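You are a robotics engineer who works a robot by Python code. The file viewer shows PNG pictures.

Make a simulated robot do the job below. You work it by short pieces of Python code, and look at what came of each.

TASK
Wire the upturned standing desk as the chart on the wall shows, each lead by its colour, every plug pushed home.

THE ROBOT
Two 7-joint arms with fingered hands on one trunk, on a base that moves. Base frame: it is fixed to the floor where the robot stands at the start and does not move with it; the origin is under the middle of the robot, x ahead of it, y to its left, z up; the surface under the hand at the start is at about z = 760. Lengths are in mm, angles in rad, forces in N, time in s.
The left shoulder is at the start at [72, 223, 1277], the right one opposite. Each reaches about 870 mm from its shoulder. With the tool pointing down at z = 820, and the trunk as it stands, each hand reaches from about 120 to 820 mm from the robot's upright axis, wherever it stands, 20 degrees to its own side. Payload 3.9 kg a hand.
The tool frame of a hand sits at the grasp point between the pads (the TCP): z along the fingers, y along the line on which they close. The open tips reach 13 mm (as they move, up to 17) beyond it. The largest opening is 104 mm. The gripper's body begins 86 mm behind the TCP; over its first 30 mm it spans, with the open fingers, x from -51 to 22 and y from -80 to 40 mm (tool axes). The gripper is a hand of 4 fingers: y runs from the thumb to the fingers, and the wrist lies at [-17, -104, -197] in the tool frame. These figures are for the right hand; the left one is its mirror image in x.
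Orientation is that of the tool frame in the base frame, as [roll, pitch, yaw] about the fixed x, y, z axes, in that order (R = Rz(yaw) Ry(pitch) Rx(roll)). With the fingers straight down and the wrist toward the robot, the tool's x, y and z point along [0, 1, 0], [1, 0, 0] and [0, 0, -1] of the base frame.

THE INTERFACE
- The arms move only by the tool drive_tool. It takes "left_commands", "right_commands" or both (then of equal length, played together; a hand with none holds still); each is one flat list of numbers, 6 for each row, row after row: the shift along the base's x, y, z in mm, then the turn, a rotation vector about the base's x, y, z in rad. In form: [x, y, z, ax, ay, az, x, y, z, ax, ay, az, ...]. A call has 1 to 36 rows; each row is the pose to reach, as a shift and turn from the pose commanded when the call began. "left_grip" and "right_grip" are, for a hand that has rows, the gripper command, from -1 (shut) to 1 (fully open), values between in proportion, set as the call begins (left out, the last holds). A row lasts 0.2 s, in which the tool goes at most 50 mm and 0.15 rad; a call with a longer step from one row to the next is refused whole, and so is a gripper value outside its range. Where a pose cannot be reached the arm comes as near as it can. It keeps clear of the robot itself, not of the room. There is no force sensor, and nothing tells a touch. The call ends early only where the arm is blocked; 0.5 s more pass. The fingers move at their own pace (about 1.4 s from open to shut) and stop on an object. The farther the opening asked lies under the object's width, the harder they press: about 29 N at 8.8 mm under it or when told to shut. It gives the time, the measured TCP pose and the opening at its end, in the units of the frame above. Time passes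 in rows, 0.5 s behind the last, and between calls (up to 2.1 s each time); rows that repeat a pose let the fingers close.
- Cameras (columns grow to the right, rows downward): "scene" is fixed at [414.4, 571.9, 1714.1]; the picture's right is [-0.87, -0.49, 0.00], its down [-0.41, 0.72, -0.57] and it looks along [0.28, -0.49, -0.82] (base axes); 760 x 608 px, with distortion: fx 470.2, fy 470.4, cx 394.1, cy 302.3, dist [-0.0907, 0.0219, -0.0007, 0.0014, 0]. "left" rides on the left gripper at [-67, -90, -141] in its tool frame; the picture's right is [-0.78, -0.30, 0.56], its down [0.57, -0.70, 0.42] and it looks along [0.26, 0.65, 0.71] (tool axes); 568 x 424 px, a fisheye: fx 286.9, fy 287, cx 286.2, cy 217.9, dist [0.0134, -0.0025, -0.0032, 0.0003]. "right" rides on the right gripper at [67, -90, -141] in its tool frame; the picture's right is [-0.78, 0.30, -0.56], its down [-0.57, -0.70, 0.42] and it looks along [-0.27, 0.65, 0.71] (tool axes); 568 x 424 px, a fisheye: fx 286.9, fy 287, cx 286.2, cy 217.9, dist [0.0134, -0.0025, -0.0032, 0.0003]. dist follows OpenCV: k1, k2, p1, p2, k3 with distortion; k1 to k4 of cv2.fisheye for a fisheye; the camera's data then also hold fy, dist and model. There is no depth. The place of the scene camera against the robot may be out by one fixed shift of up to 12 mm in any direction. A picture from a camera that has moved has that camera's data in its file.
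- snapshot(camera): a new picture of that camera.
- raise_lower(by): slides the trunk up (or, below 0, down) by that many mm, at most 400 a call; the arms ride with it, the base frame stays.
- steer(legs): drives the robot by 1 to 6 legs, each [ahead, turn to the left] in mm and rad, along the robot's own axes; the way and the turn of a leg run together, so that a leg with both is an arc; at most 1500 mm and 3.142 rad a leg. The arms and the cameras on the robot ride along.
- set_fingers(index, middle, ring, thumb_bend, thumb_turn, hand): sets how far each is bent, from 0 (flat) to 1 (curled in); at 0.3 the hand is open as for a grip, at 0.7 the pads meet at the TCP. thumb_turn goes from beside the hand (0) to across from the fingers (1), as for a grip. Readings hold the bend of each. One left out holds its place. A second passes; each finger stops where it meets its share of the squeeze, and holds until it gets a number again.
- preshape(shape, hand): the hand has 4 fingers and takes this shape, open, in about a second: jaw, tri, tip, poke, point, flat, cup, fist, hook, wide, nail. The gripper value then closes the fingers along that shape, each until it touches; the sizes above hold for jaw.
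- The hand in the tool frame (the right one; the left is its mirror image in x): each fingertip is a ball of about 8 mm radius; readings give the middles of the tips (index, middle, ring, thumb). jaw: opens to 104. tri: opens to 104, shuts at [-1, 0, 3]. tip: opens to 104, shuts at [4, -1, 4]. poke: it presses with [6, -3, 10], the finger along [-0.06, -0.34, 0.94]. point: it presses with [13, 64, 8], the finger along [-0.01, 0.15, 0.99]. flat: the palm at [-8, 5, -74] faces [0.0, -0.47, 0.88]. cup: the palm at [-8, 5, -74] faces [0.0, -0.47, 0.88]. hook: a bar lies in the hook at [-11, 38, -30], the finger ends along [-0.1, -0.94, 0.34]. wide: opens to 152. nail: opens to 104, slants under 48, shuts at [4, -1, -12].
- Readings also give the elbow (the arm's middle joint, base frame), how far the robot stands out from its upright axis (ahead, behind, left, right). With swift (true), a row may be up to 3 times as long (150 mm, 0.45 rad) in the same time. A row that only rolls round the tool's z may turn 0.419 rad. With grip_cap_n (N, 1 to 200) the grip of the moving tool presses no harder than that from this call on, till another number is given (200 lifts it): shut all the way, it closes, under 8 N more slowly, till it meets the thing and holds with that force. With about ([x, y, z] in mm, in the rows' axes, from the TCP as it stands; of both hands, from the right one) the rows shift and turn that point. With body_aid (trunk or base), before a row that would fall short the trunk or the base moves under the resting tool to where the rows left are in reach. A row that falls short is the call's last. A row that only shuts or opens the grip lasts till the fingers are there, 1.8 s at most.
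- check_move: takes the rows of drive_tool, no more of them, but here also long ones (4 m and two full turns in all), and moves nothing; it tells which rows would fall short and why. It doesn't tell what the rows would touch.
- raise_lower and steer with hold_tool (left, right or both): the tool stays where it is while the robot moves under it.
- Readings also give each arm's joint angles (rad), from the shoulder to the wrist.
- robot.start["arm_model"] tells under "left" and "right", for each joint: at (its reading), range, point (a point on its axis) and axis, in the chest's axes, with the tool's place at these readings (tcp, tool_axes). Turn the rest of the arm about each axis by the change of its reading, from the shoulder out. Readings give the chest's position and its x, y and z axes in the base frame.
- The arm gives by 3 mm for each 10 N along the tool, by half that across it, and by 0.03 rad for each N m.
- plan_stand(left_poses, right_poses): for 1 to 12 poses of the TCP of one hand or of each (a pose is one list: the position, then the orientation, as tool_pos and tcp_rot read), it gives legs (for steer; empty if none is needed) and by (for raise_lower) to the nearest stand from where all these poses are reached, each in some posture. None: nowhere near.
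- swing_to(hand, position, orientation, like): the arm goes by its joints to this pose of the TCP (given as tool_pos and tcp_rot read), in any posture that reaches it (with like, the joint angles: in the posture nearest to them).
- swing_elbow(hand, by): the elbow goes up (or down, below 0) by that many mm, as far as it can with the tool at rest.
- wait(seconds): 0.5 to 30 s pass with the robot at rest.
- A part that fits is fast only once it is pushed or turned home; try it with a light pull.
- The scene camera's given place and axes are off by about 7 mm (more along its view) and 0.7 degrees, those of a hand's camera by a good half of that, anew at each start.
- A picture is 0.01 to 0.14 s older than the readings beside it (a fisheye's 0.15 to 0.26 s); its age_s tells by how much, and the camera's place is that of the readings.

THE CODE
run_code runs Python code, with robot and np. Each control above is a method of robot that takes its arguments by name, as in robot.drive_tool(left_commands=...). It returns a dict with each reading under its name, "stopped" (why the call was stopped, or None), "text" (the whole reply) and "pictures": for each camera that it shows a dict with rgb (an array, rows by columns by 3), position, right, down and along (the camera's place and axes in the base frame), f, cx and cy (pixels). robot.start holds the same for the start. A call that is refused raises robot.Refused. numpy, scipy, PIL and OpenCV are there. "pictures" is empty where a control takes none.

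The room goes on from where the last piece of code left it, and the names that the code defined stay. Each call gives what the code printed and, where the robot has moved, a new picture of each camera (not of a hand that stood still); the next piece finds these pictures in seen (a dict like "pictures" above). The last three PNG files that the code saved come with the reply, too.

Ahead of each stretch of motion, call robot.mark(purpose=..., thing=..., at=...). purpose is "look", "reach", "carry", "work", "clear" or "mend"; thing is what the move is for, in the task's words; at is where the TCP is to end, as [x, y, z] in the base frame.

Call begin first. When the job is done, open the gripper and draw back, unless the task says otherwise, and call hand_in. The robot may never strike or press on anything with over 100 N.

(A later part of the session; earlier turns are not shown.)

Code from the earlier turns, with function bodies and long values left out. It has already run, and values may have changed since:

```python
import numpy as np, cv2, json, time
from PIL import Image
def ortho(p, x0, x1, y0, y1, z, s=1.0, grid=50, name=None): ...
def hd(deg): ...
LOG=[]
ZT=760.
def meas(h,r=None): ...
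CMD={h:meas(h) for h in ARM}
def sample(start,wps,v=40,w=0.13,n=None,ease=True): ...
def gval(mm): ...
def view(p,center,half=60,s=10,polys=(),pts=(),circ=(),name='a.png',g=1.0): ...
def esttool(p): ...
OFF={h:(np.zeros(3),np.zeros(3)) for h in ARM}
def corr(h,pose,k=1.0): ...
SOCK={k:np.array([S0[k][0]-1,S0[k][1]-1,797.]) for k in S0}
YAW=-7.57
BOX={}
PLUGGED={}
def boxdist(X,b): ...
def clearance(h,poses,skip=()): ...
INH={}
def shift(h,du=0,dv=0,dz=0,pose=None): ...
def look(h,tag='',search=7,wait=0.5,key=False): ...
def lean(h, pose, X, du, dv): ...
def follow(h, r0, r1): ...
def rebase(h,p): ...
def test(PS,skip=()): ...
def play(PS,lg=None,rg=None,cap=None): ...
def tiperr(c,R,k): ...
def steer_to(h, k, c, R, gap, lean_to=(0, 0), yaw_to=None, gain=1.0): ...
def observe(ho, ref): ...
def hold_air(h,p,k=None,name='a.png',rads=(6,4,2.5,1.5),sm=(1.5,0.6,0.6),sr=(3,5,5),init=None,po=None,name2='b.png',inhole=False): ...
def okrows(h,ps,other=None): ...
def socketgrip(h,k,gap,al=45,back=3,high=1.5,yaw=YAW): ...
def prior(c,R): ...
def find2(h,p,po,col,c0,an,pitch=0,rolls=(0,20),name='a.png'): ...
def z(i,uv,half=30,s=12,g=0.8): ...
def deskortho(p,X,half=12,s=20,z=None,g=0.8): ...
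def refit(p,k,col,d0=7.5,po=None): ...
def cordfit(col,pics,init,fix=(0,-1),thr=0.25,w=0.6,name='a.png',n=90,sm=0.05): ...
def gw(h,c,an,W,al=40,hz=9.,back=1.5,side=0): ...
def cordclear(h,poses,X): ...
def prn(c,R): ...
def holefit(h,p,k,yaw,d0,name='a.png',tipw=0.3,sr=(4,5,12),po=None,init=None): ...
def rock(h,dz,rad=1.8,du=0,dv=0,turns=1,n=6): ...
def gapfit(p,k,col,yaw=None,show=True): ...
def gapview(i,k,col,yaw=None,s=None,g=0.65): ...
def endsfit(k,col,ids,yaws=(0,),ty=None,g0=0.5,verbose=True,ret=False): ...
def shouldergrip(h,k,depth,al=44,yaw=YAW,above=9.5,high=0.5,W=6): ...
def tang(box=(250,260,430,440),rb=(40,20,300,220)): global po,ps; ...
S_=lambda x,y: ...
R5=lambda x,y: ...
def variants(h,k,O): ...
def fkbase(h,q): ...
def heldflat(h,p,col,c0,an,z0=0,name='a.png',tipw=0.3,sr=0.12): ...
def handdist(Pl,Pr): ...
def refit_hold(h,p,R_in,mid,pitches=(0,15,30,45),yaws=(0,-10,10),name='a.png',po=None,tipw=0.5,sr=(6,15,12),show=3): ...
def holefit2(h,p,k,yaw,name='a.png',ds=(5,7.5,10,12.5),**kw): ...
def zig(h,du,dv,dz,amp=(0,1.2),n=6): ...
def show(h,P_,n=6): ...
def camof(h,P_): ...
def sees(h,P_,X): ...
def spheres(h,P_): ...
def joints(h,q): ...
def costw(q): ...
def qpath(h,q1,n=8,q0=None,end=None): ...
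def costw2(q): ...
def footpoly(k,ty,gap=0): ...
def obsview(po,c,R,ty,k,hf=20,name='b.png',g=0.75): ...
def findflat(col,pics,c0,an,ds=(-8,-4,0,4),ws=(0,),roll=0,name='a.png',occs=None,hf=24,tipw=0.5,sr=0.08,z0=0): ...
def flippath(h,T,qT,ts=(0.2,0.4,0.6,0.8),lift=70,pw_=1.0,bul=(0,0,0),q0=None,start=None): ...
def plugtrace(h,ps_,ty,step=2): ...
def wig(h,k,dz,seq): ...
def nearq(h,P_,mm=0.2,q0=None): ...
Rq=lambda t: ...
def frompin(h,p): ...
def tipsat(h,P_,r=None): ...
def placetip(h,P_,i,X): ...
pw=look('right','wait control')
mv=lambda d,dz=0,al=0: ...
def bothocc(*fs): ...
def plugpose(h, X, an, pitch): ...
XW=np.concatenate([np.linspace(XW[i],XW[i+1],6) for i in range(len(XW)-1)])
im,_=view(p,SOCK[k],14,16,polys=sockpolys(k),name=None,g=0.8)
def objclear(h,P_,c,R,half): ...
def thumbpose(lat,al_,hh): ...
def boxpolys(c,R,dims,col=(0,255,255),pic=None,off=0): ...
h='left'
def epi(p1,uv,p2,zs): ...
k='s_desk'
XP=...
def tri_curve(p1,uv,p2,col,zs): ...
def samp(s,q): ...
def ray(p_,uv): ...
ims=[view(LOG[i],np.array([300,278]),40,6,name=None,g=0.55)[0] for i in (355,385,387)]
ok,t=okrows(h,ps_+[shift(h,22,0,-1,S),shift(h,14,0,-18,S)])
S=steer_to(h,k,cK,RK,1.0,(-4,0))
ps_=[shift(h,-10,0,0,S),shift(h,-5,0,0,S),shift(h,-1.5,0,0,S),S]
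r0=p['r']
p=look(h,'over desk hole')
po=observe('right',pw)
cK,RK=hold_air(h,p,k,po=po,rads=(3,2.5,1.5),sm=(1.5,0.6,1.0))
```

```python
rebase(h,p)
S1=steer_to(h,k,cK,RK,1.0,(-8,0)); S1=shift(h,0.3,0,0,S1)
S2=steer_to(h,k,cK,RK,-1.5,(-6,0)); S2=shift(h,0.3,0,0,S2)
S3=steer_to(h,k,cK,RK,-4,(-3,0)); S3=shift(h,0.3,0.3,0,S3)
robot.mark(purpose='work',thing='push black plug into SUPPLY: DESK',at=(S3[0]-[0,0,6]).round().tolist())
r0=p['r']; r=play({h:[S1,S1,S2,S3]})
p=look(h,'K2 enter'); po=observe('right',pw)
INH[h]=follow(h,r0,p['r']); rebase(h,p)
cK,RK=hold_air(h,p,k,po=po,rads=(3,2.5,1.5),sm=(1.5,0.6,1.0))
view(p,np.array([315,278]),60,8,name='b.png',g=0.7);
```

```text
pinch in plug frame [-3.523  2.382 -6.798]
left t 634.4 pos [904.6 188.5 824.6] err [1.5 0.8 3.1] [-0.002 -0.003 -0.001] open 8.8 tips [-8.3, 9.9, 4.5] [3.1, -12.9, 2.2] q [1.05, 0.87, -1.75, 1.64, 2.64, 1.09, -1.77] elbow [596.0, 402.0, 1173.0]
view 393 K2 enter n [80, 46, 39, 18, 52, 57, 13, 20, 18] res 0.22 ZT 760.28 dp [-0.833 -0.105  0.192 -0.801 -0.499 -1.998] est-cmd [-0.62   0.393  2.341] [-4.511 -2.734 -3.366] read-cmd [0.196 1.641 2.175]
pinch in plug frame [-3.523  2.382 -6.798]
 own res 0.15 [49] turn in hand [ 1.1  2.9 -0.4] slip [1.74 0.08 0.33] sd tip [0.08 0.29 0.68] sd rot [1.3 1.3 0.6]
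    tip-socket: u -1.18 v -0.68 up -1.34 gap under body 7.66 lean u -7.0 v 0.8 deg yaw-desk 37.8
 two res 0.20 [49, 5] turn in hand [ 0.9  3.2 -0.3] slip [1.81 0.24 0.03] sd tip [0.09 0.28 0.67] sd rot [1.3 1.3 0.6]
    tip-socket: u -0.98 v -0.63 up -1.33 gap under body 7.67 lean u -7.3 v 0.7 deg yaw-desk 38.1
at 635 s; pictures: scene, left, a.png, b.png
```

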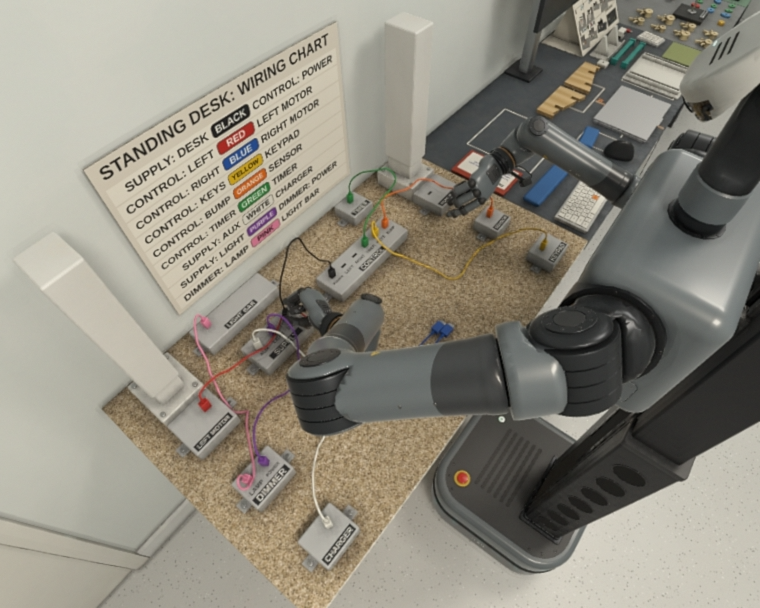

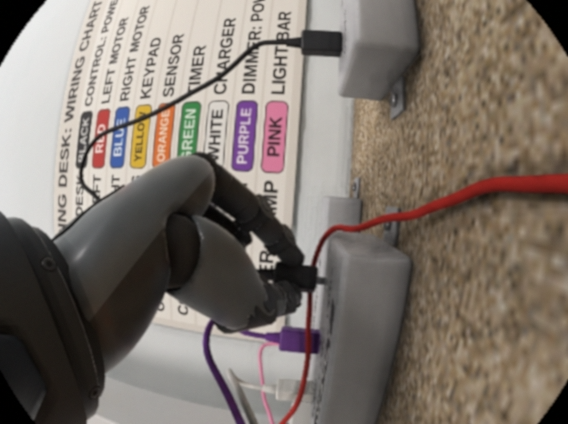

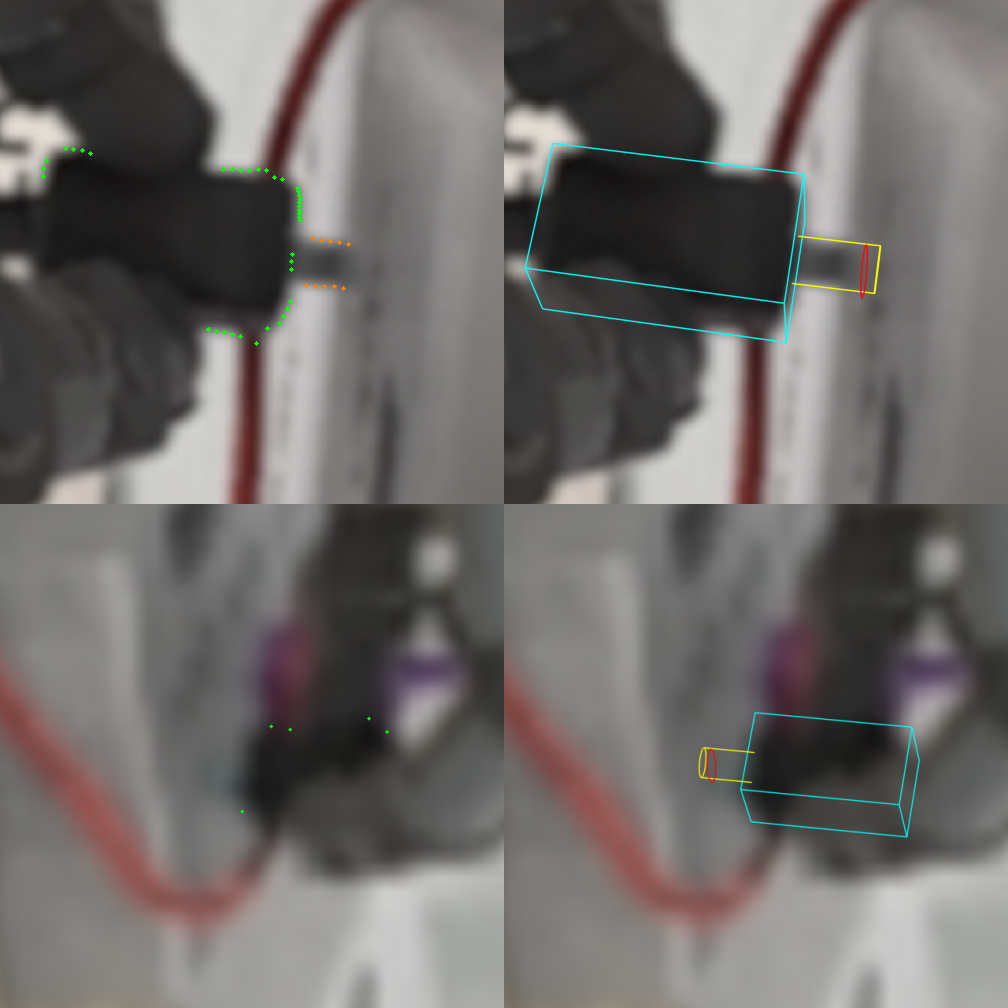

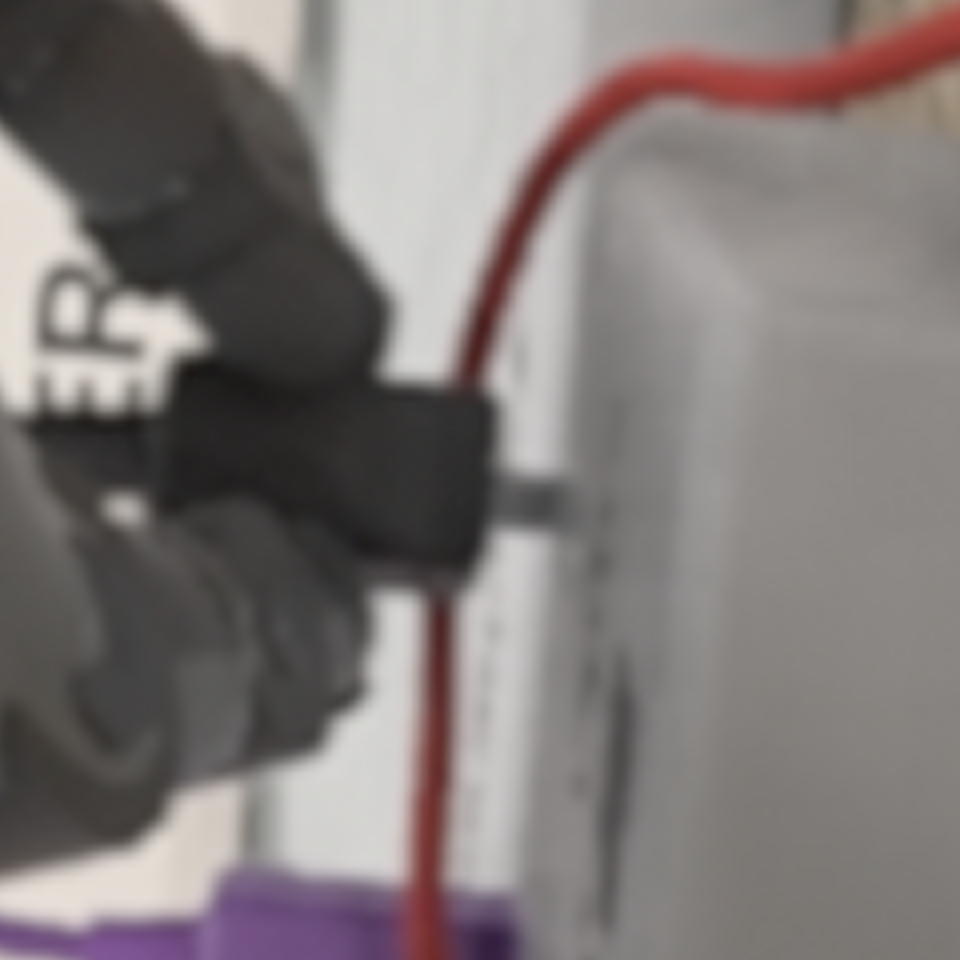

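```python
print(np.degrees(np.arccos(-CMD[h][1][2,2])))
X=SOCK[k]-OFF[h][0]
for du in (0,4,7):
    P_=shift(h,0,0,-9,lean(h,CMD[h],X,du*np.cos(np.radians(40)),du*np.sin(np.radians(40)))); clearance(h,[P_])
    P_=shift(h,0,0,-9,lean(h,CMD[h],X,du,0)); clearance(h,[P_])
c2,R2=holefit2(h,p,k,YAW+40,ds=(1,2.5,4),po=po,name='b.png')
print(tiperr(c2,R2,k))
```

```text
57.4843071082751
 clear: [('thumbIP', (4.3, 'supply', 0)), ('idxDIP', (18.1, 'supply', 0)), ('cam', (23.3, 'desk', 0)), ('thumbbase', (25.5, 'supply', 0)), ('idxPIP', (38.7, 'supply', 0))]
 ik: maxerr 0.0 0.000 minmargin 0.27 qend [ 0.972  0.863 -1.672  1.606  2.593  1.063 -1.81 ] elbow [ 585.  406. 1155.]
 clear: [('thumbIP', (4.3, 'supply', 0)), ('idxDIP', (18.1, 'supply', 0)), ('cam', (23.3, 'desk', 0)), ('thumbbase', (25.5, 'supply', 0)), ('idxPIP', (38.7, 'supply', 0))]
 ik: maxerr 0.0 0.000 minmargin 0.27 qend [ 0.972  0.863 -1.672  1.606  2.593  1.063 -1.81 ] elbow [ 585.  406. 1155.]
 clear: [('thumbIP', (2.0, 'supply', 0)), ('cam', (10.4, 'desk', 0)), ('idxDIP', (17.3, 'supply', 0)), ('thumbbase', (23.3, 'supply', 0)), ('palm', (35.4, 'supply', 0))]
 ik: maxerr 0.0 0.000 minmargin 0.33 qend [ 0.95   0.833 -1.68   1.587  2.53   1.122 -1.826] elbow [ 584.  401. 1145.]
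 clear: [('thumbIP', (0.9, 'supply', 0)), ('cam', (9.7, 'desk', 0)), ('idxDIP', (18.4, 'supply', 0)), ('thumbbase', (23.2, 'supply', 0)), ('palm', (35.6, 'supply', 0))]
 ik: maxerr 0.0 0.000 minmargin 0.37 qend [ 0.935  0.84  -1.674  1.588  2.495  1.123 -1.769] elbow [ 581.  404. 1143.]
 clear: [('thumbIP', (0.2, 'supply', 0)), ('cam', (0.7, 'desk', 0)), ('idxDIP', (16.7, 'supply', 0)), ('thumbbase', (22.0, 'supply', 0)), ('palm', (32.6, 'supply', 0))]
 ik: maxerr 0.0 0.000 minmargin 0.38 qend [ 0.934  0.81  -1.687  1.568  2.484  1.164 -1.837] elbow [ 583.  397. 1138.]
 clear: [('thumbIP', (-1.7, 'supply', 0)), ('cam', (-0.5, 'desk', 0)), ('idxDIP', (18.4, 'supply', 0)), ('thumbbase', (21.8, 'supply', 0)), ('palm', (32.9, 'supply', 0))]
 ik: maxerr 0.0 0.000 minmargin 0.44 qend [ 0.908  0.821 -1.676  1.568  2.425  1.168 -1.74 ] elbow [ 578.  402. 1135.]
  393 depth 1.30 off [ 0.4 -0.1] lean [-1.1  2.9] yaw 36.4 defl(u,v,z) [-0.   1.7  2.2] res 0.18 [49, 6] tips [[-2.1, -10.9, -5.9], [-2.6, 14.9, -5.2]]
(array([ 0.385, -0.065, -1.298]), array([-1.098,  2.857]), np.float64(36.40069229496834))
at 635 s; pictures: b.png
```

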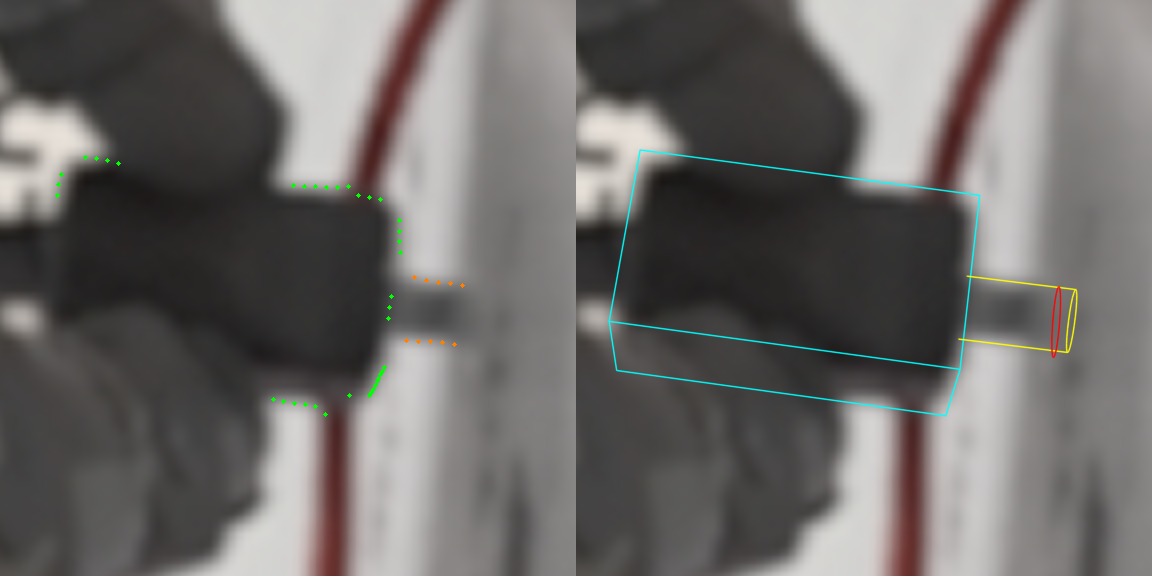

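```python
r=play({h:zig(h,-0.8,1.6,5.0,amp=(0.8,0.3),n=6)},cap=20)
p=look(h,'K2 push'); po=observe('right',pw)
c2,R2=holefit2(h,p,k,YAW+40,ds=(1.5,3.5,5.5,7.5),po=po,name='a.png')
obsview(po,c2,R2,'barrel',k)
```

```text
left t 636.7 pos [901.9 188.2 821.3] err [-0.6 -1.2  4.8] [-0.007 -0.009 -0.004] open 7.7 tips [-8.3, 9.9, 4.5] [5.0, -12.0, 2.5] q [1.04, 0.87, -1.75, 1.63, 2.62, 1.1, -1.76] elbow [596.0, 403.0, 1170.0]
view 395 K2 push n [79, 45, 40, 17, 51, 23, 11, 25, 14] res 0.24 ZT 760.28 dp [ 0.09  -0.255 -0.255  0.018  0.82  -1.82 ] est-cmd [-0.758 -1.485  4.478] [-7.373 -6.85  -5.922] read-cmd [-0.822 -0.851  4.875]
  395 depth 3.26 off [ 0.4 -0.2] lean [-0.2  3.5] yaw 35.9 defl(u,v,z) [-0.7 -1.   4.9] res 0.12 [41, 5] tips [[-1.4, -10.7, -6.0], [-2.6, 14.2, -5.8]]
at 637 s; pictures: scene, a.png, b.png
```

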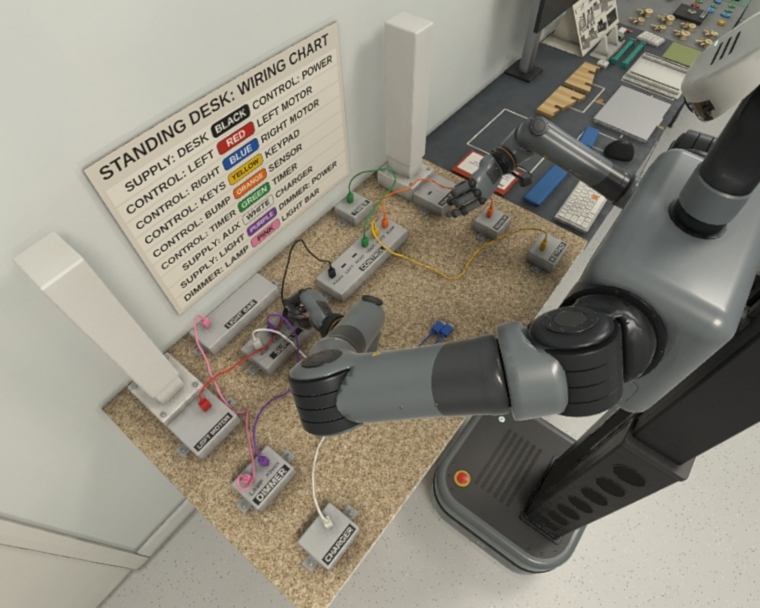

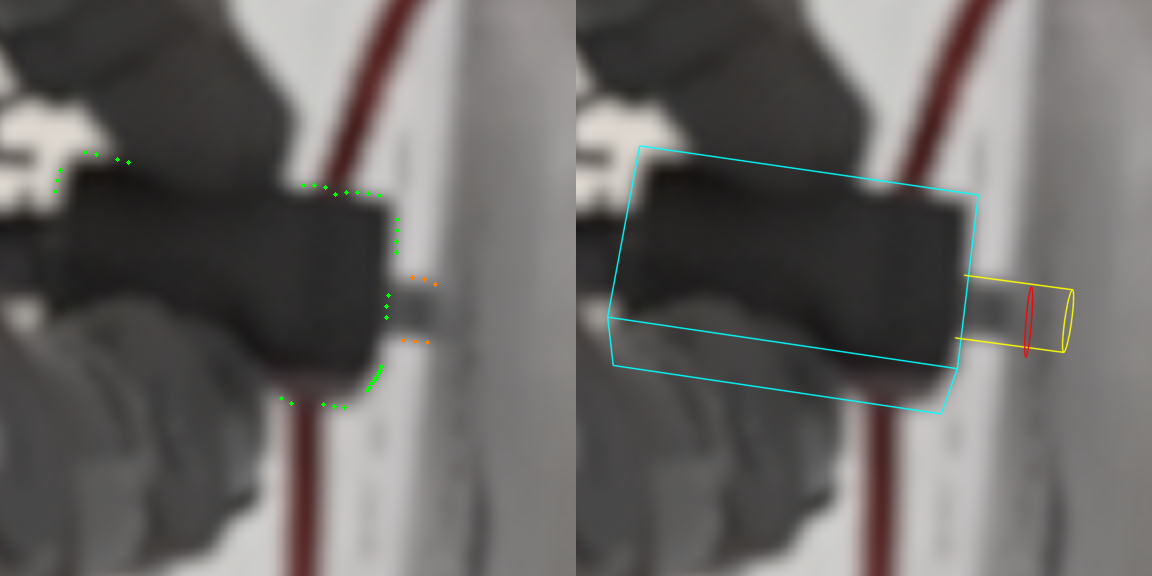

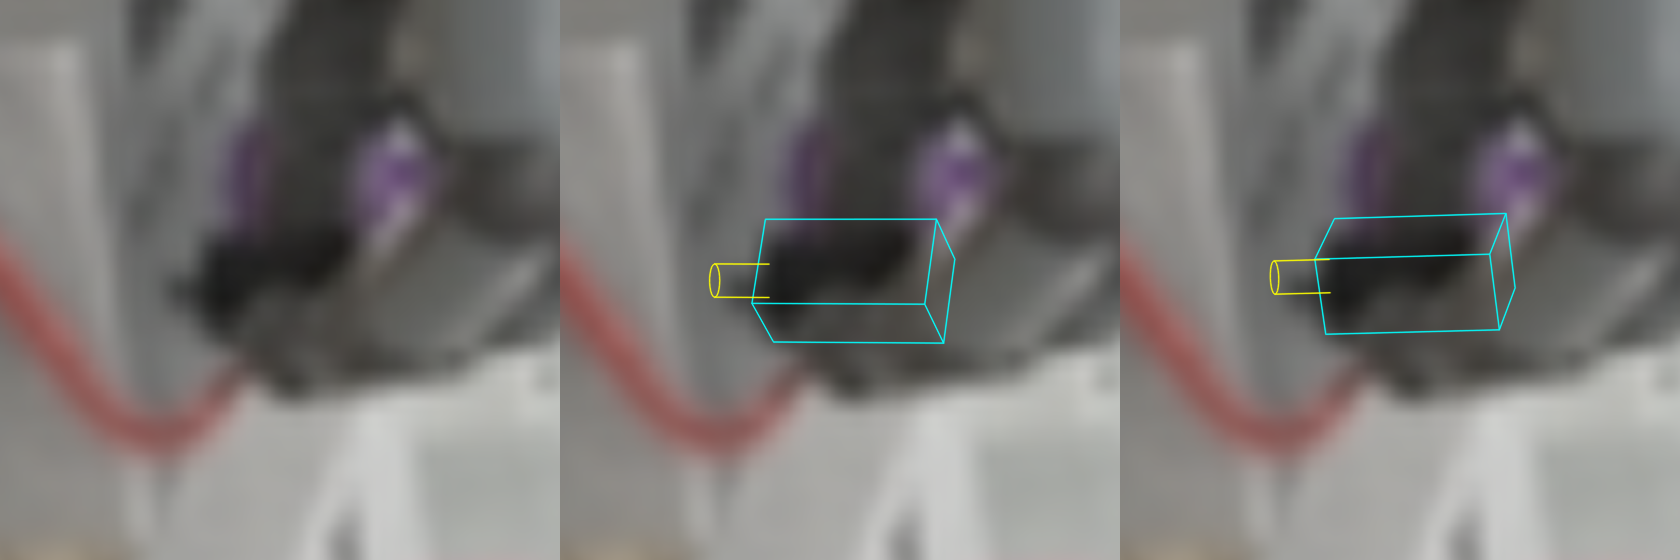

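```python
r=play({h:zig(h,-0.5,2.4,4.5,amp=(0.7,0.7),n=6)},cap=21)
p=look(h,'K2 push2'); po=observe('right',pw)
c2,R2=holefit2(h,p,k,YAW+38,ds=(3.5,5.5,7.5,9),po=po,name='a.png')
```

```text
BAD None
left t 639.0 pos [901.  189.1 819.4] err [-1.3 -2.7  7.4] [-0.007 -0.014 -0.003] open 7.6 tips [-7.5, 10.5, 4.2] [3.8, -12.0, 1.2] q [1.03, 0.86, -1.75, 1.62, 2.61, 1.1, -1.75] elbow [590.0, 403.0, 1169.0]
view 397 K2 push2 n [71, 37, 35, 16, 49, 22, 12, 17, 16] res 0.19 ZT 760.28 dp [ 0.408  0.091  0.063 -1.405  1.788 -2.542] est-cmd [-0.728 -2.801  7.184] [ -8.483 -12.039  -5.593] read-cmd [-1.442 -2.496  7.475]
  397 depth 4.74 off [-0.3 -0.3] lean [-5.4  1.2] yaw 36.3 defl(u,v,z) [-1.1 -2.7  7.5] res 0.09 [37, 4] tips [[-1.7, -9.6, -7.0], [-1.6, 14.1, -7.9]]
at 640 s; pictures: scene, a.png
```

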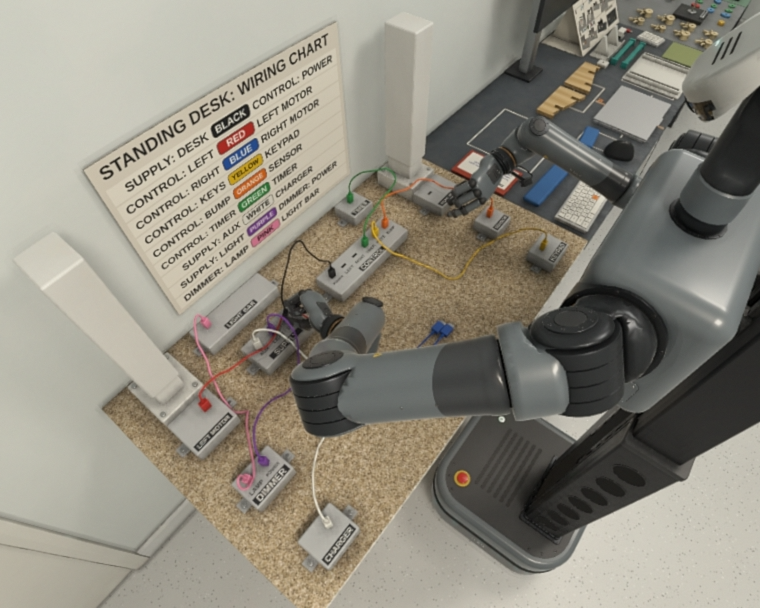

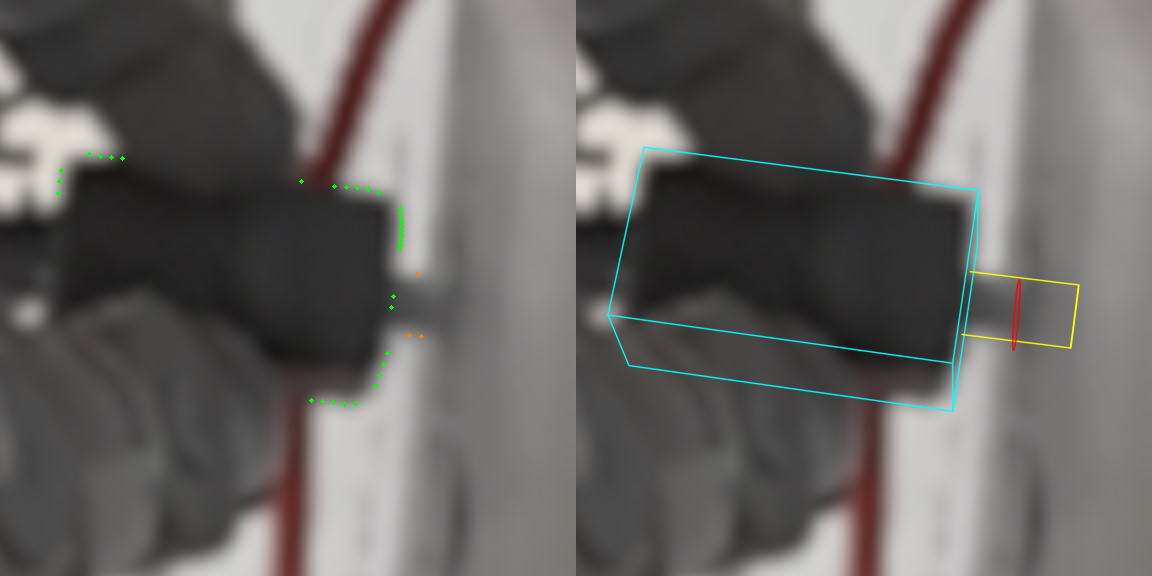

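```python
r=play({h:zig(h,0.5,1.2,3.2,amp=(0.9,-0.7),n=6)},cap=21)
p=look(h,'K2 push3'); po=observe('right',pw)
c2,R2=holefit2(h,p,k,YAW+38,ds=(4.5,6,7.5,9),po=po,name='a.png')
```

```text
BAD None
left t 641.1 pos [903.  191.6 816.3] err [ 0.  -1.3  7.5] [-0.006 -0.011 -0.003] open 7.3 tips [-7.5, 10.5, 4.2] [3.7, -11.0, 2.2] q [1.03, 0.86, -1.75, 1.6, 2.6, 1.09, -1.75] elbow [595.0, 400.0, 1164.0]
view 399 K2 push3 n [66, 32, 34, 13, 51, 20, 12, 17, 14] res 0.21 ZT 760.28 dp [-0.336 -0.1   -0.054 -0.936  0.503 -2.186] est-cmd [-0.306 -2.577  6.841] [ -7.843 -10.373  -4.625] read-cmd [ 0.004 -1.42   7.375]
  399 depth 8.55 off [ 0.7 -0.1] lean [0.6 0.5] yaw 38.6 defl(u,v,z) [ 0.2 -1.4  7.4] res 0.26 [40, 7] tips [[-1.7, -10.1, -5.0], [-2.6, 14.2, -3.7]]
at 642 s; pictures: scene, left, a.png
```

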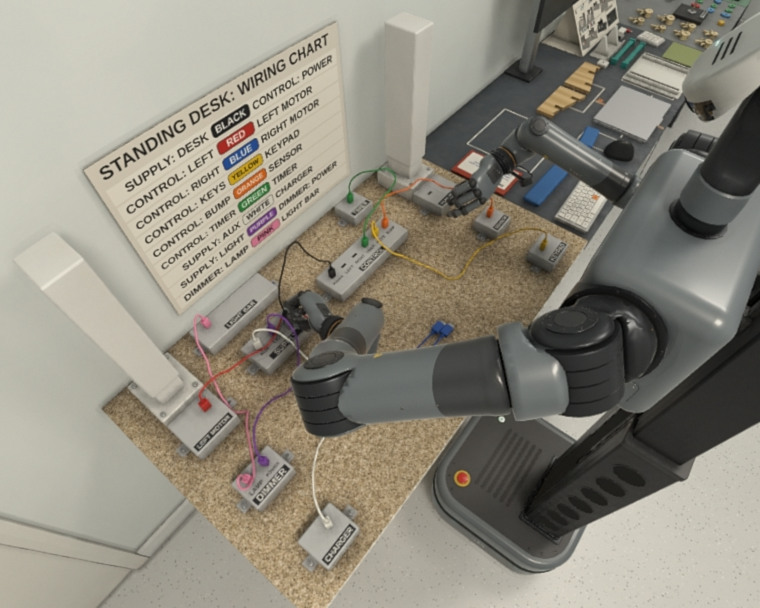

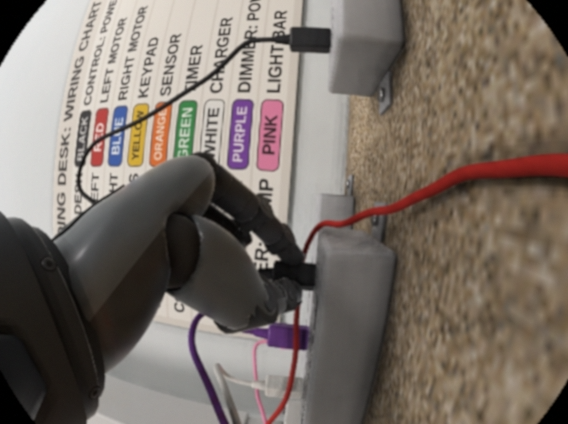

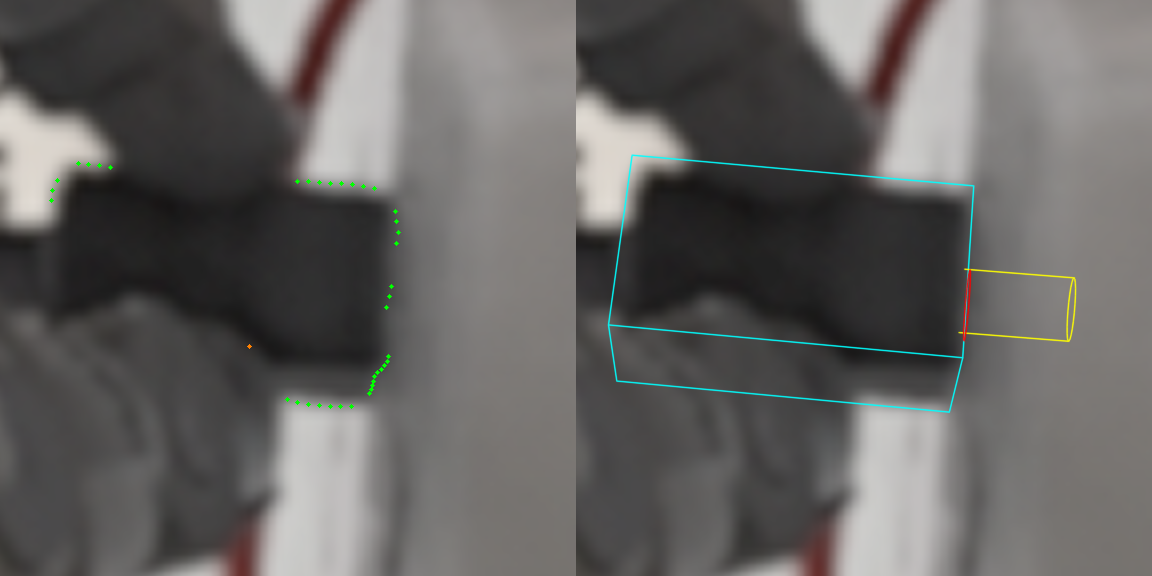

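```python
r=play({h:zig(h,0.1,0.6,2.0,amp=(0.6,-0.5),n=4)},cap=22)
p=look(h,'K2 push4'); po=observe('right',pw)
c2,R2=holefit2(h,p,k,YAW+38,ds=(7.5,9),po=po,name='a.png')
```

```text
BAD None
left t 642.8 pos [903.1 191.7 816. ] err [-0.1 -1.8  9.2] [-0.01  -0.013 -0.003] open 7.4 tips [-7.5, 10.5, 4.2] [3.7, -11.0, 2.2] q [1.03, 0.86, -1.75, 1.6, 2.6, 1.09, -1.74] elbow [592.0, 403.0, 1163.0]
view 401 K2 push4 n [65, 34, 32, 13, 47, 22, 12, 16, 14] res 0.19 ZT 760.29 dp [-0.399 -0.03   0.029  0.424  1.023 -2.453] est-cmd [-0.434 -2.958  8.653] [ -8.278 -11.817  -5.102] read-cmd [-0.074 -1.801  9.175]
  401 depth 8.49 off [-0.  -0.4] lean [-4.7 -1.7] yaw 40.6 defl(u,v,z) [ 0.2 -1.8  9.2] res 0.20 [52, 6] tips [[-1.2, -9.2, -6.7], [-1.6, 15.0, -4.6]]
at 643 s; pictures: scene, a.png
```

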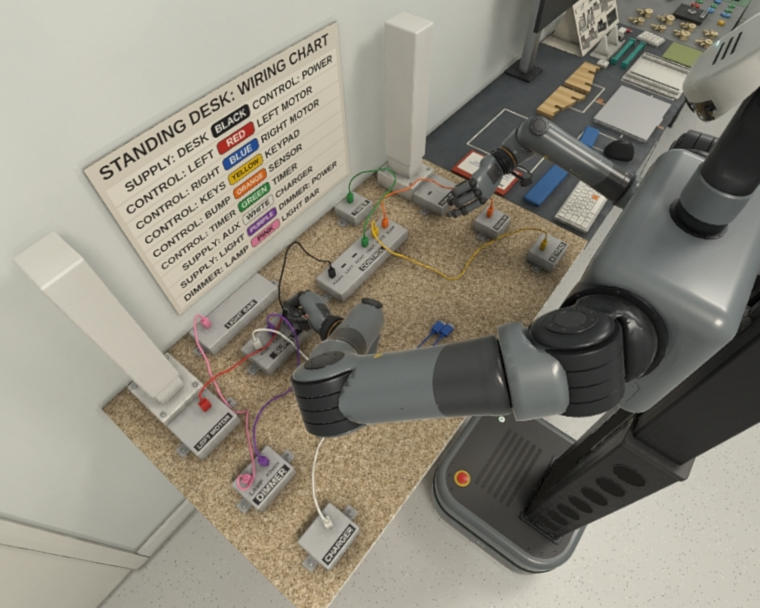

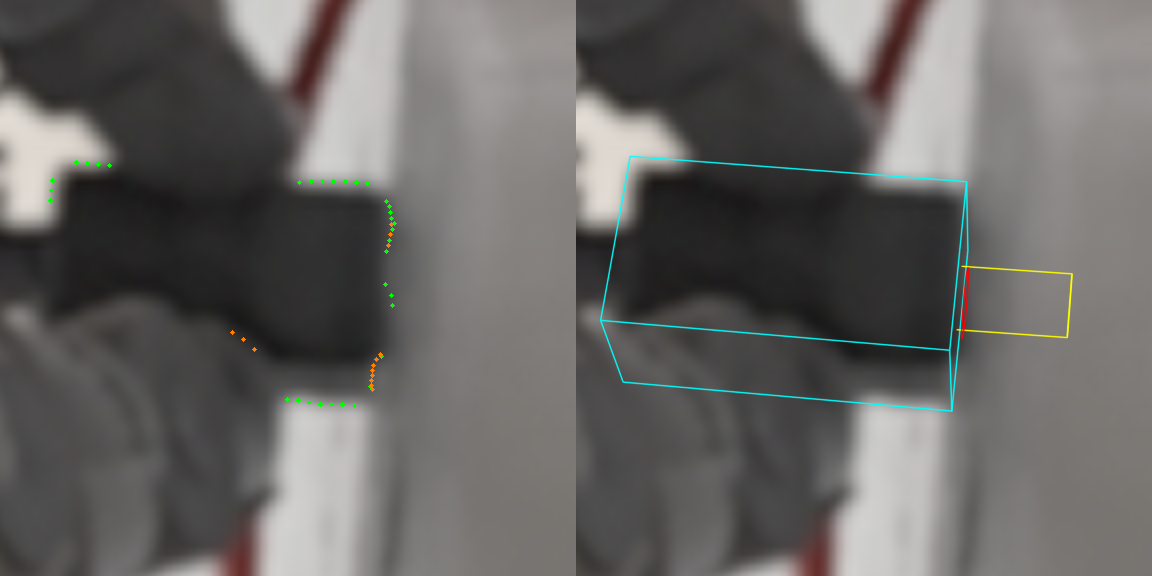

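```python
print((p['position']-[0,0,ZT]).round(1))
a,_=view(p,np.array([312,275]),18,22,name=None,g=0.6); b,_=view(p,SOCK['c_power']+[0,0,2],18,22,name=None,g=0.6)
Image.fromarray(np.hstack([a,b])).save('a.png')
endsfit('s_desk','black',[399,401],yaws=(35,40)); endsfit('c_power','black',[399,401],yaws=(0,20,40))
sp=spheres(h,esttool(p)); print([(nm,round(boxdist(X,BOX['supply'])-r_,1)) for nm,X,r_ in sp if 'thumb' in nm])
```

```text
[723.7 162.5  44.1]
s_desk centre h 14.45 gap 0.65 yaw 38 lean [4.1 1. ] res 0.20
    view 399  bottom 0.67 (18) top 27.85 (3)
    view 401  bottom 0.79 (18) top 27.75 (3)
c_power centre h 14.00 gap 0.20 yaw -4 lean [-0.4 -0.6] res 0.07
    view 399  bottom 0.21 (14) top 27.79 (9)
    view 401  bottom 0.19 (14) top 27.81 (9)
[('thumbbase', np.float64(27.5)), ('thumbIP', np.float64(6.6))]
at 643 s; pictures: a.png
```

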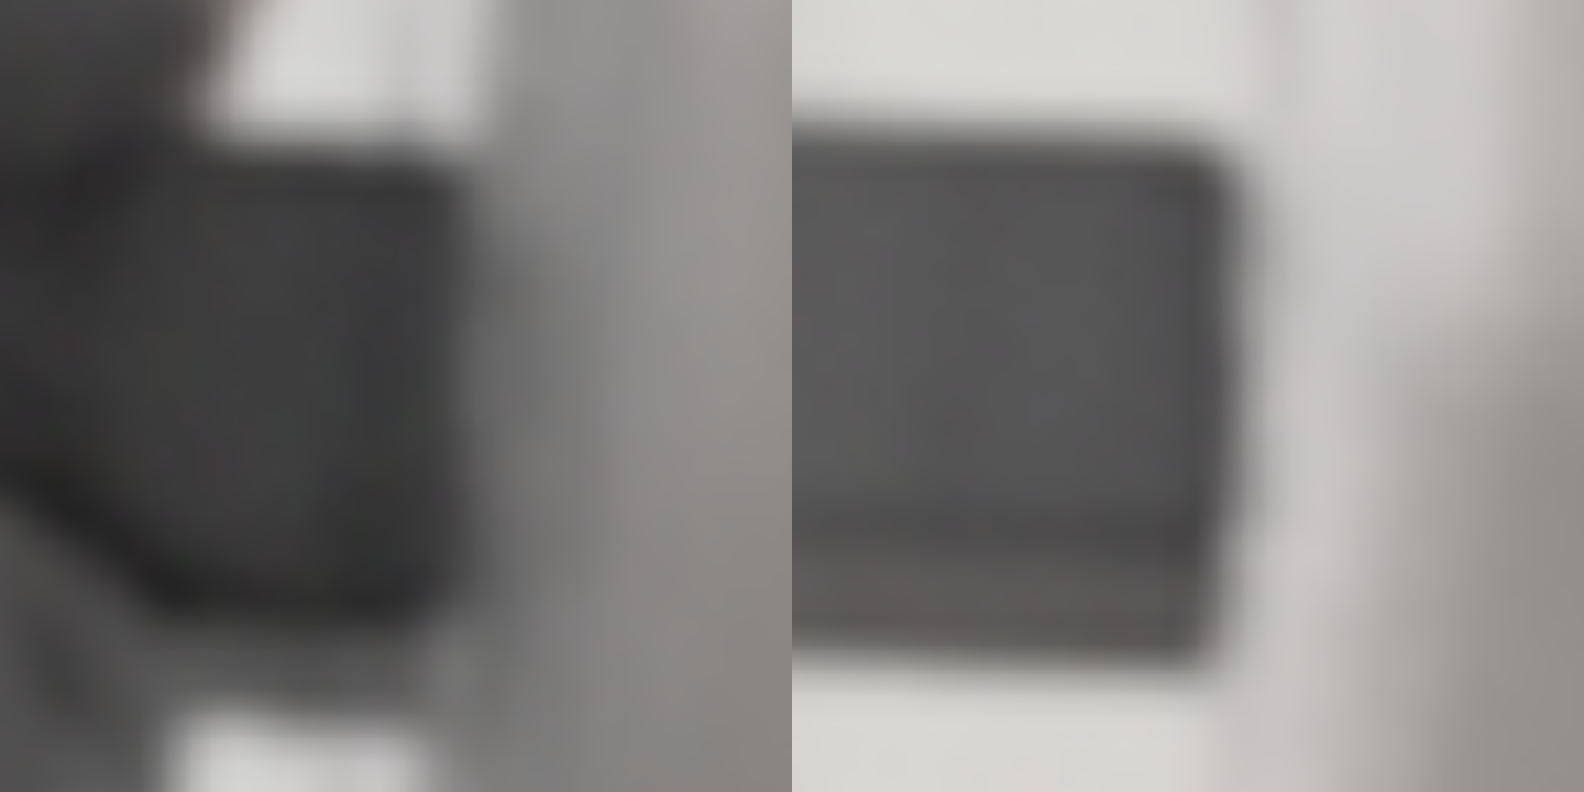

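```python
PLUGGED.append('s_desk') if isinstance(PLUGGED,list) else PLUGGED.add('s_desk')
im=[ortho(LOG[i],580,740,150,320,ZT+2.5,s=4,grid=20) for i in (381,385)]
Image.fromarray(np.hstack(im)).save('a.png')
cR,RR_=findflat('red',[LOG[381],LOG[384],LOG[385]],np.array([666,255.6]),103.5,ds=(0,),name='b.png')
```

```text
Traceback (most recent call last):
  File "code475", line 1, in <module>
    PLUGGED.append('s_desk') if isinstance(PLUGGED,list) else PLUGGED.add('s_desk')
                                                              ^^^^^^^^^^^
AttributeError: 'dict' object has no attribute 'add'
at 643 s; pictures: none, as the robot has not moved
```

```python
print(PLUGGED); PLUGGED['s_desk']='black'
im=[ortho(LOG[i],580,740,150,320,ZT+2.5,s=4,grid=20) for i in (381,385)]
Image.fromarray(np.hstack(im)).save('a.png')
cR,RR_=findflat('red',[LOG[381],LOG[384],LOG[385]],np.array([666,255.6]),103.5,ds=(0,),name='b.png')
```

```text
{'d_lamp': 'pink', 'lightbar': 'pink', 'lmotor': 'red', 's_light': 'purple', 's_aux': 'white', 'charger': 'white', 'd_power': 'purple', 'timer': 'green', 'c_timer': 'green', 'sensor': 'orange', 'c_bump': 'orange', 'c_keys': 'yellow', 'keypad': 'yellow', 'c_power': 'black'}
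[666.1 255.6   6.5] yaw 103.6 pitch 0.2 roll -1.1
    res 0.21 [93, 111, 115]
at 643 s; pictures: a.png, b.png
```

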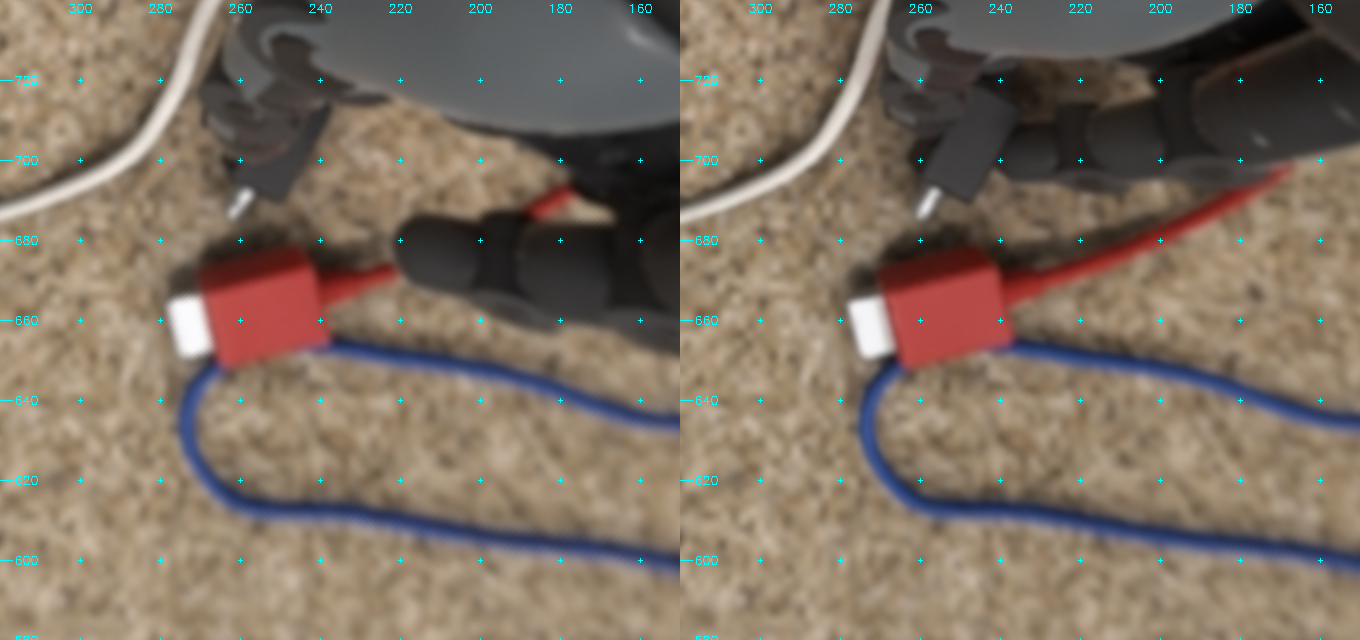

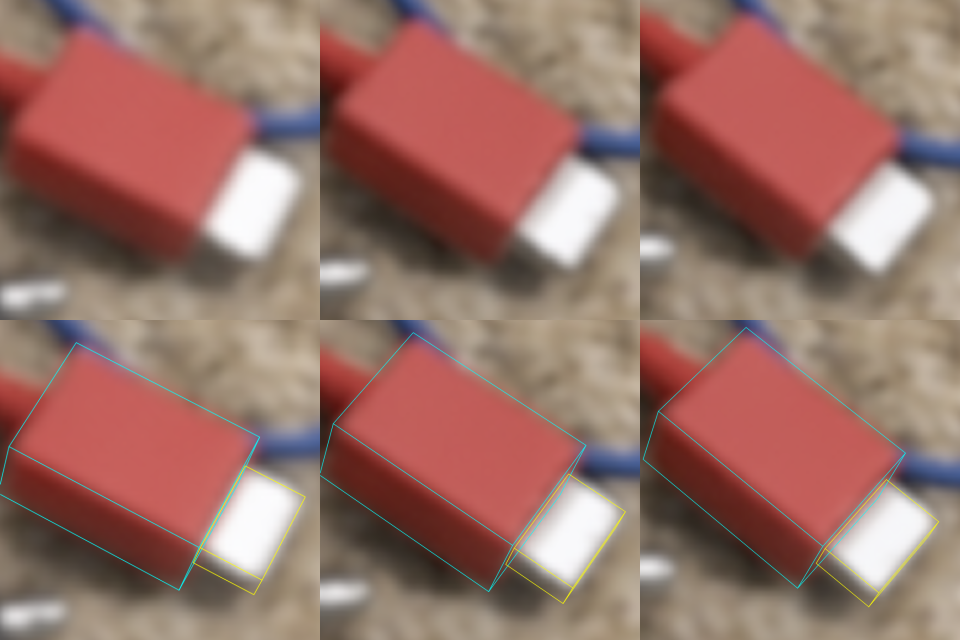

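```python
for al in (31,34):
    for back in (3.5,5):
        P_=socketgrip(h,'c_left',0,al=al,back=back,high=3); print(al,back); clearance(h,[P_])
an=103.6; c0=cR[:2].copy()
OFF[h]=(np.array([0,1.0,1.8]),OFF[h][1]*0)
G=corr(h,gw(h,c0,an,29,32,9.0,4.5))
E=(G[0]+[14,-27,0],G[1]); H=(E[0]+[0,0,30],E[1])
U=(meas(h)[0]-[0,0,1.2]+[0,-0.5,0],CMD[h][1])
B1=(U[0]-22*hd(33)+[0,0,3],U[1]); B2=(U[0]-55*hd(30)+[0,0,22],U[1])
qT=nearq(h,H,q0=np.array([1.29,0.86,-2.03,1.39,2.28,-1.23,-1.72])); print(qT.round(2))
W=flippath(h,H,qT,lift=35,start=B2)
sv=CMD[h]; CMD[h]=U
ps_=sample(U,[B1,B2]+W,v=38,w=0.14); CMD[h]=sv
ok=test({h:[U]+ps_},skip=('s_desk',)); cordclear(h,ps_,XP); cordclear(h,ps_,XW); print(tipsat(h,E).round())
for x in ps_[::3]: print((x[0]-[0,0,ZT]).round(),x[1][:,2].round(2))
```

```text
31 3.5
 clear: [('thumbIP', (10.5, 'plug c_power', 0)), ('idxDIP', (19.0, 'control', 0)), ('thumbbase', (27.8, 'control', 0)), ('idxPIP', (30.9, 'control', 0)), ('cam', (35.2, 'desk', 0))]
 ik: maxerr 0.0 0.000 minmargin 0.56 qend [ 1.153  0.644 -1.811  1.506  2.301  0.623 -1.789] elbow [ 617.  337. 1168.]
31 5
 clear: [('thumbIP', (10.5, 'plug c_power', 0)), ('idxDIP', (20.5, 'control', 0)), ('thumbbase', (29.2, 'control', 0)), ('idxPIP', (32.4, 'control', 0)), ('cam', (36.7, 'desk', 0))]
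 ik: maxerr 0.0 0.000 minmargin 0.56 qend [ 1.157  0.647 -1.811  1.51   2.306  0.623 -1.792] elbow [ 617.  337. 1169.]
34 3.5
 clear: [('thumbIP', (10.0, 'plug c_power', 0)), ('idxDIP', (19.5, 'control', 0)), ('thumbbase', (30.8, 'control', 0)), ('idxPIP', (32.3, 'control', 0)), ('cam', (44.4, 'desk', 0))]
 ik: maxerr 0.0 0.000 minmargin 0.50 qend [ 1.177  0.651 -1.809  1.508  2.359  0.573 -1.789] elbow [ 620.  337. 1175.]
34 5
 clear: [('thumbIP', (10.0, 'plug c_power', 0)), ('idxDIP', (21.0, 'control', 0)), ('thumbbase', (32.2, 'control', 0)), ('idxPIP', (33.8, 'control', 0)), ('cam', (45.9, 'desk', 0))]
 ik: maxerr 0.0 0.000 minmargin 0.50 qend [ 1.18   0.654 -1.81   1.513  2.364  0.573 -1.792] elbow [ 620.  337. 1176.]
[ 0.96  0.7  -1.38  1.38  1.75 -1.72 -1.54]
left
 clear: [('thumbIP', (6.6, 'supply', 0)), ('idxDIP', (19.9, 'supply', 0)), ('cam', (25.6, 'desk', 0)), ('thumbbase', (27.5, 'supply', 0)), ('idxPIP', (39.1, 'supply', 0))]
 ik: maxerr 0.0 0.000 minmargin 0.27 qend [ 1.005  0.702 -1.443  1.38   1.79  -1.685 -1.544] elbow [ 600.  362. 1146.]
  23 rows; every row is in reach
 cord clearance [('thumbIP', (38, 0)), ('ringPIP', (41, 0)), ('thumb', (42, 4)), ('palm', (49, 0)), ('thumbbase', (50, 0))]
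 cord clearance [('thumb', (36, 18)), ('thumbIP', (40, 21)), ('thumbbase', (50, 0)), ('palm2', (58, 0)), ('flange', (61, 0))]
[[669. 221. 768.]
 [697. 181. 812.]
 [707. 165. 808.]
 [693. 221. 765.]]
[885. 180.  59.] [ 0.77  0.35 -0.54]
[837. 170.  84.] [ 0.76  0.14 -0.63]
[810. 178.  92.] [ 0.65 -0.11 -0.75]
[783. 186.  94.] [ 0.44 -0.23 -0.87]
[756. 195.  88.] [ 0.2  -0.19 -0.96]
[728. 203.  75.] [ 0.    0.01 -1.  ]
[701. 212.  55.] [-0.12  0.29 -0.95]
[682. 218.  38.] [-0.15  0.51 -0.85]
at 643 s; pictures: scene
```

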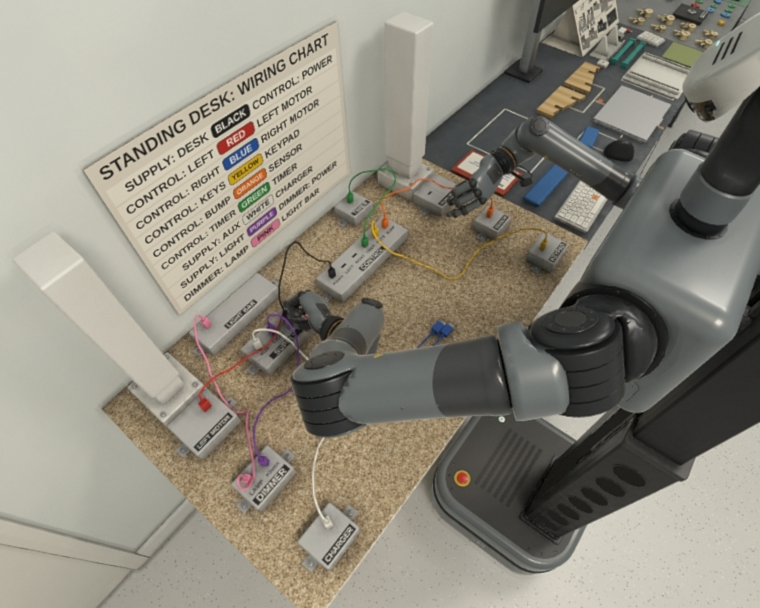

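```python
robot.mark(purpose='clear',thing='black plug in SUPPLY: DESK',at=B2[0].round().tolist())
r=play({h:[U]})
r=play({h:[U,U]+ps_[:4]},lg=gval(26))
print(ps_[3][0])
p=look(h,'after desk'); po=observe('right',pw)
endsfit('s_desk','black',[p['id']],yaws=(35,40))
Image.fromarray(cv2.resize(p['rgb'],None,fx=2,fy=2,interpolation=cv2.INTER_CUBIC)).save('b.png')
```

```text
left t 644.1 pos [903.7 191.3 815.8] err [0.6 0.1 1. ] [-0.004 -0.005 -0.004] open 7.1 tips [-7.5, 10.5, 4.2] [2.1, -12.0, 1.7] q [1.03, 0.87, -1.75, 1.62, 2.62, 1.09, -1.76] elbow [594.0, 405.0, 1166.0]
left t 646.6 pos [837.9 169.8 846.9] err [1.2 0.3 2.2] [ 0.001 -0.001 -0.004] open 25.5 tips [-8.6, 20.0, 3.8] [1.2, -21.6, 3.0] q [1.13, 1.1, -1.84, 1.96, 2.56, 0.91, -1.76] elbow [578.0, 450.0, 1221.0]
[836.691 169.549 844.747]
view 403 after desk n [94, 58, 136, 112, 74, 140, 11, 13, 17, 4] res 0.16 ZT 760.29 dp [ 0.02  -0.614  0.304  1.089  0.723 -0.461] est-cmd [ 0.017 -0.056  1.84 ] [-0.029 -0.164 -3.561] read-cmd [1.309 0.551 1.853]
s_desk centre h 14.22 gap 0.42 yaw 39 lean [ 0.5 -0.7] res 0.10
    view 403  bottom 0.45 (11) top -
at 647 s; pictures: scene, left, b.png
```

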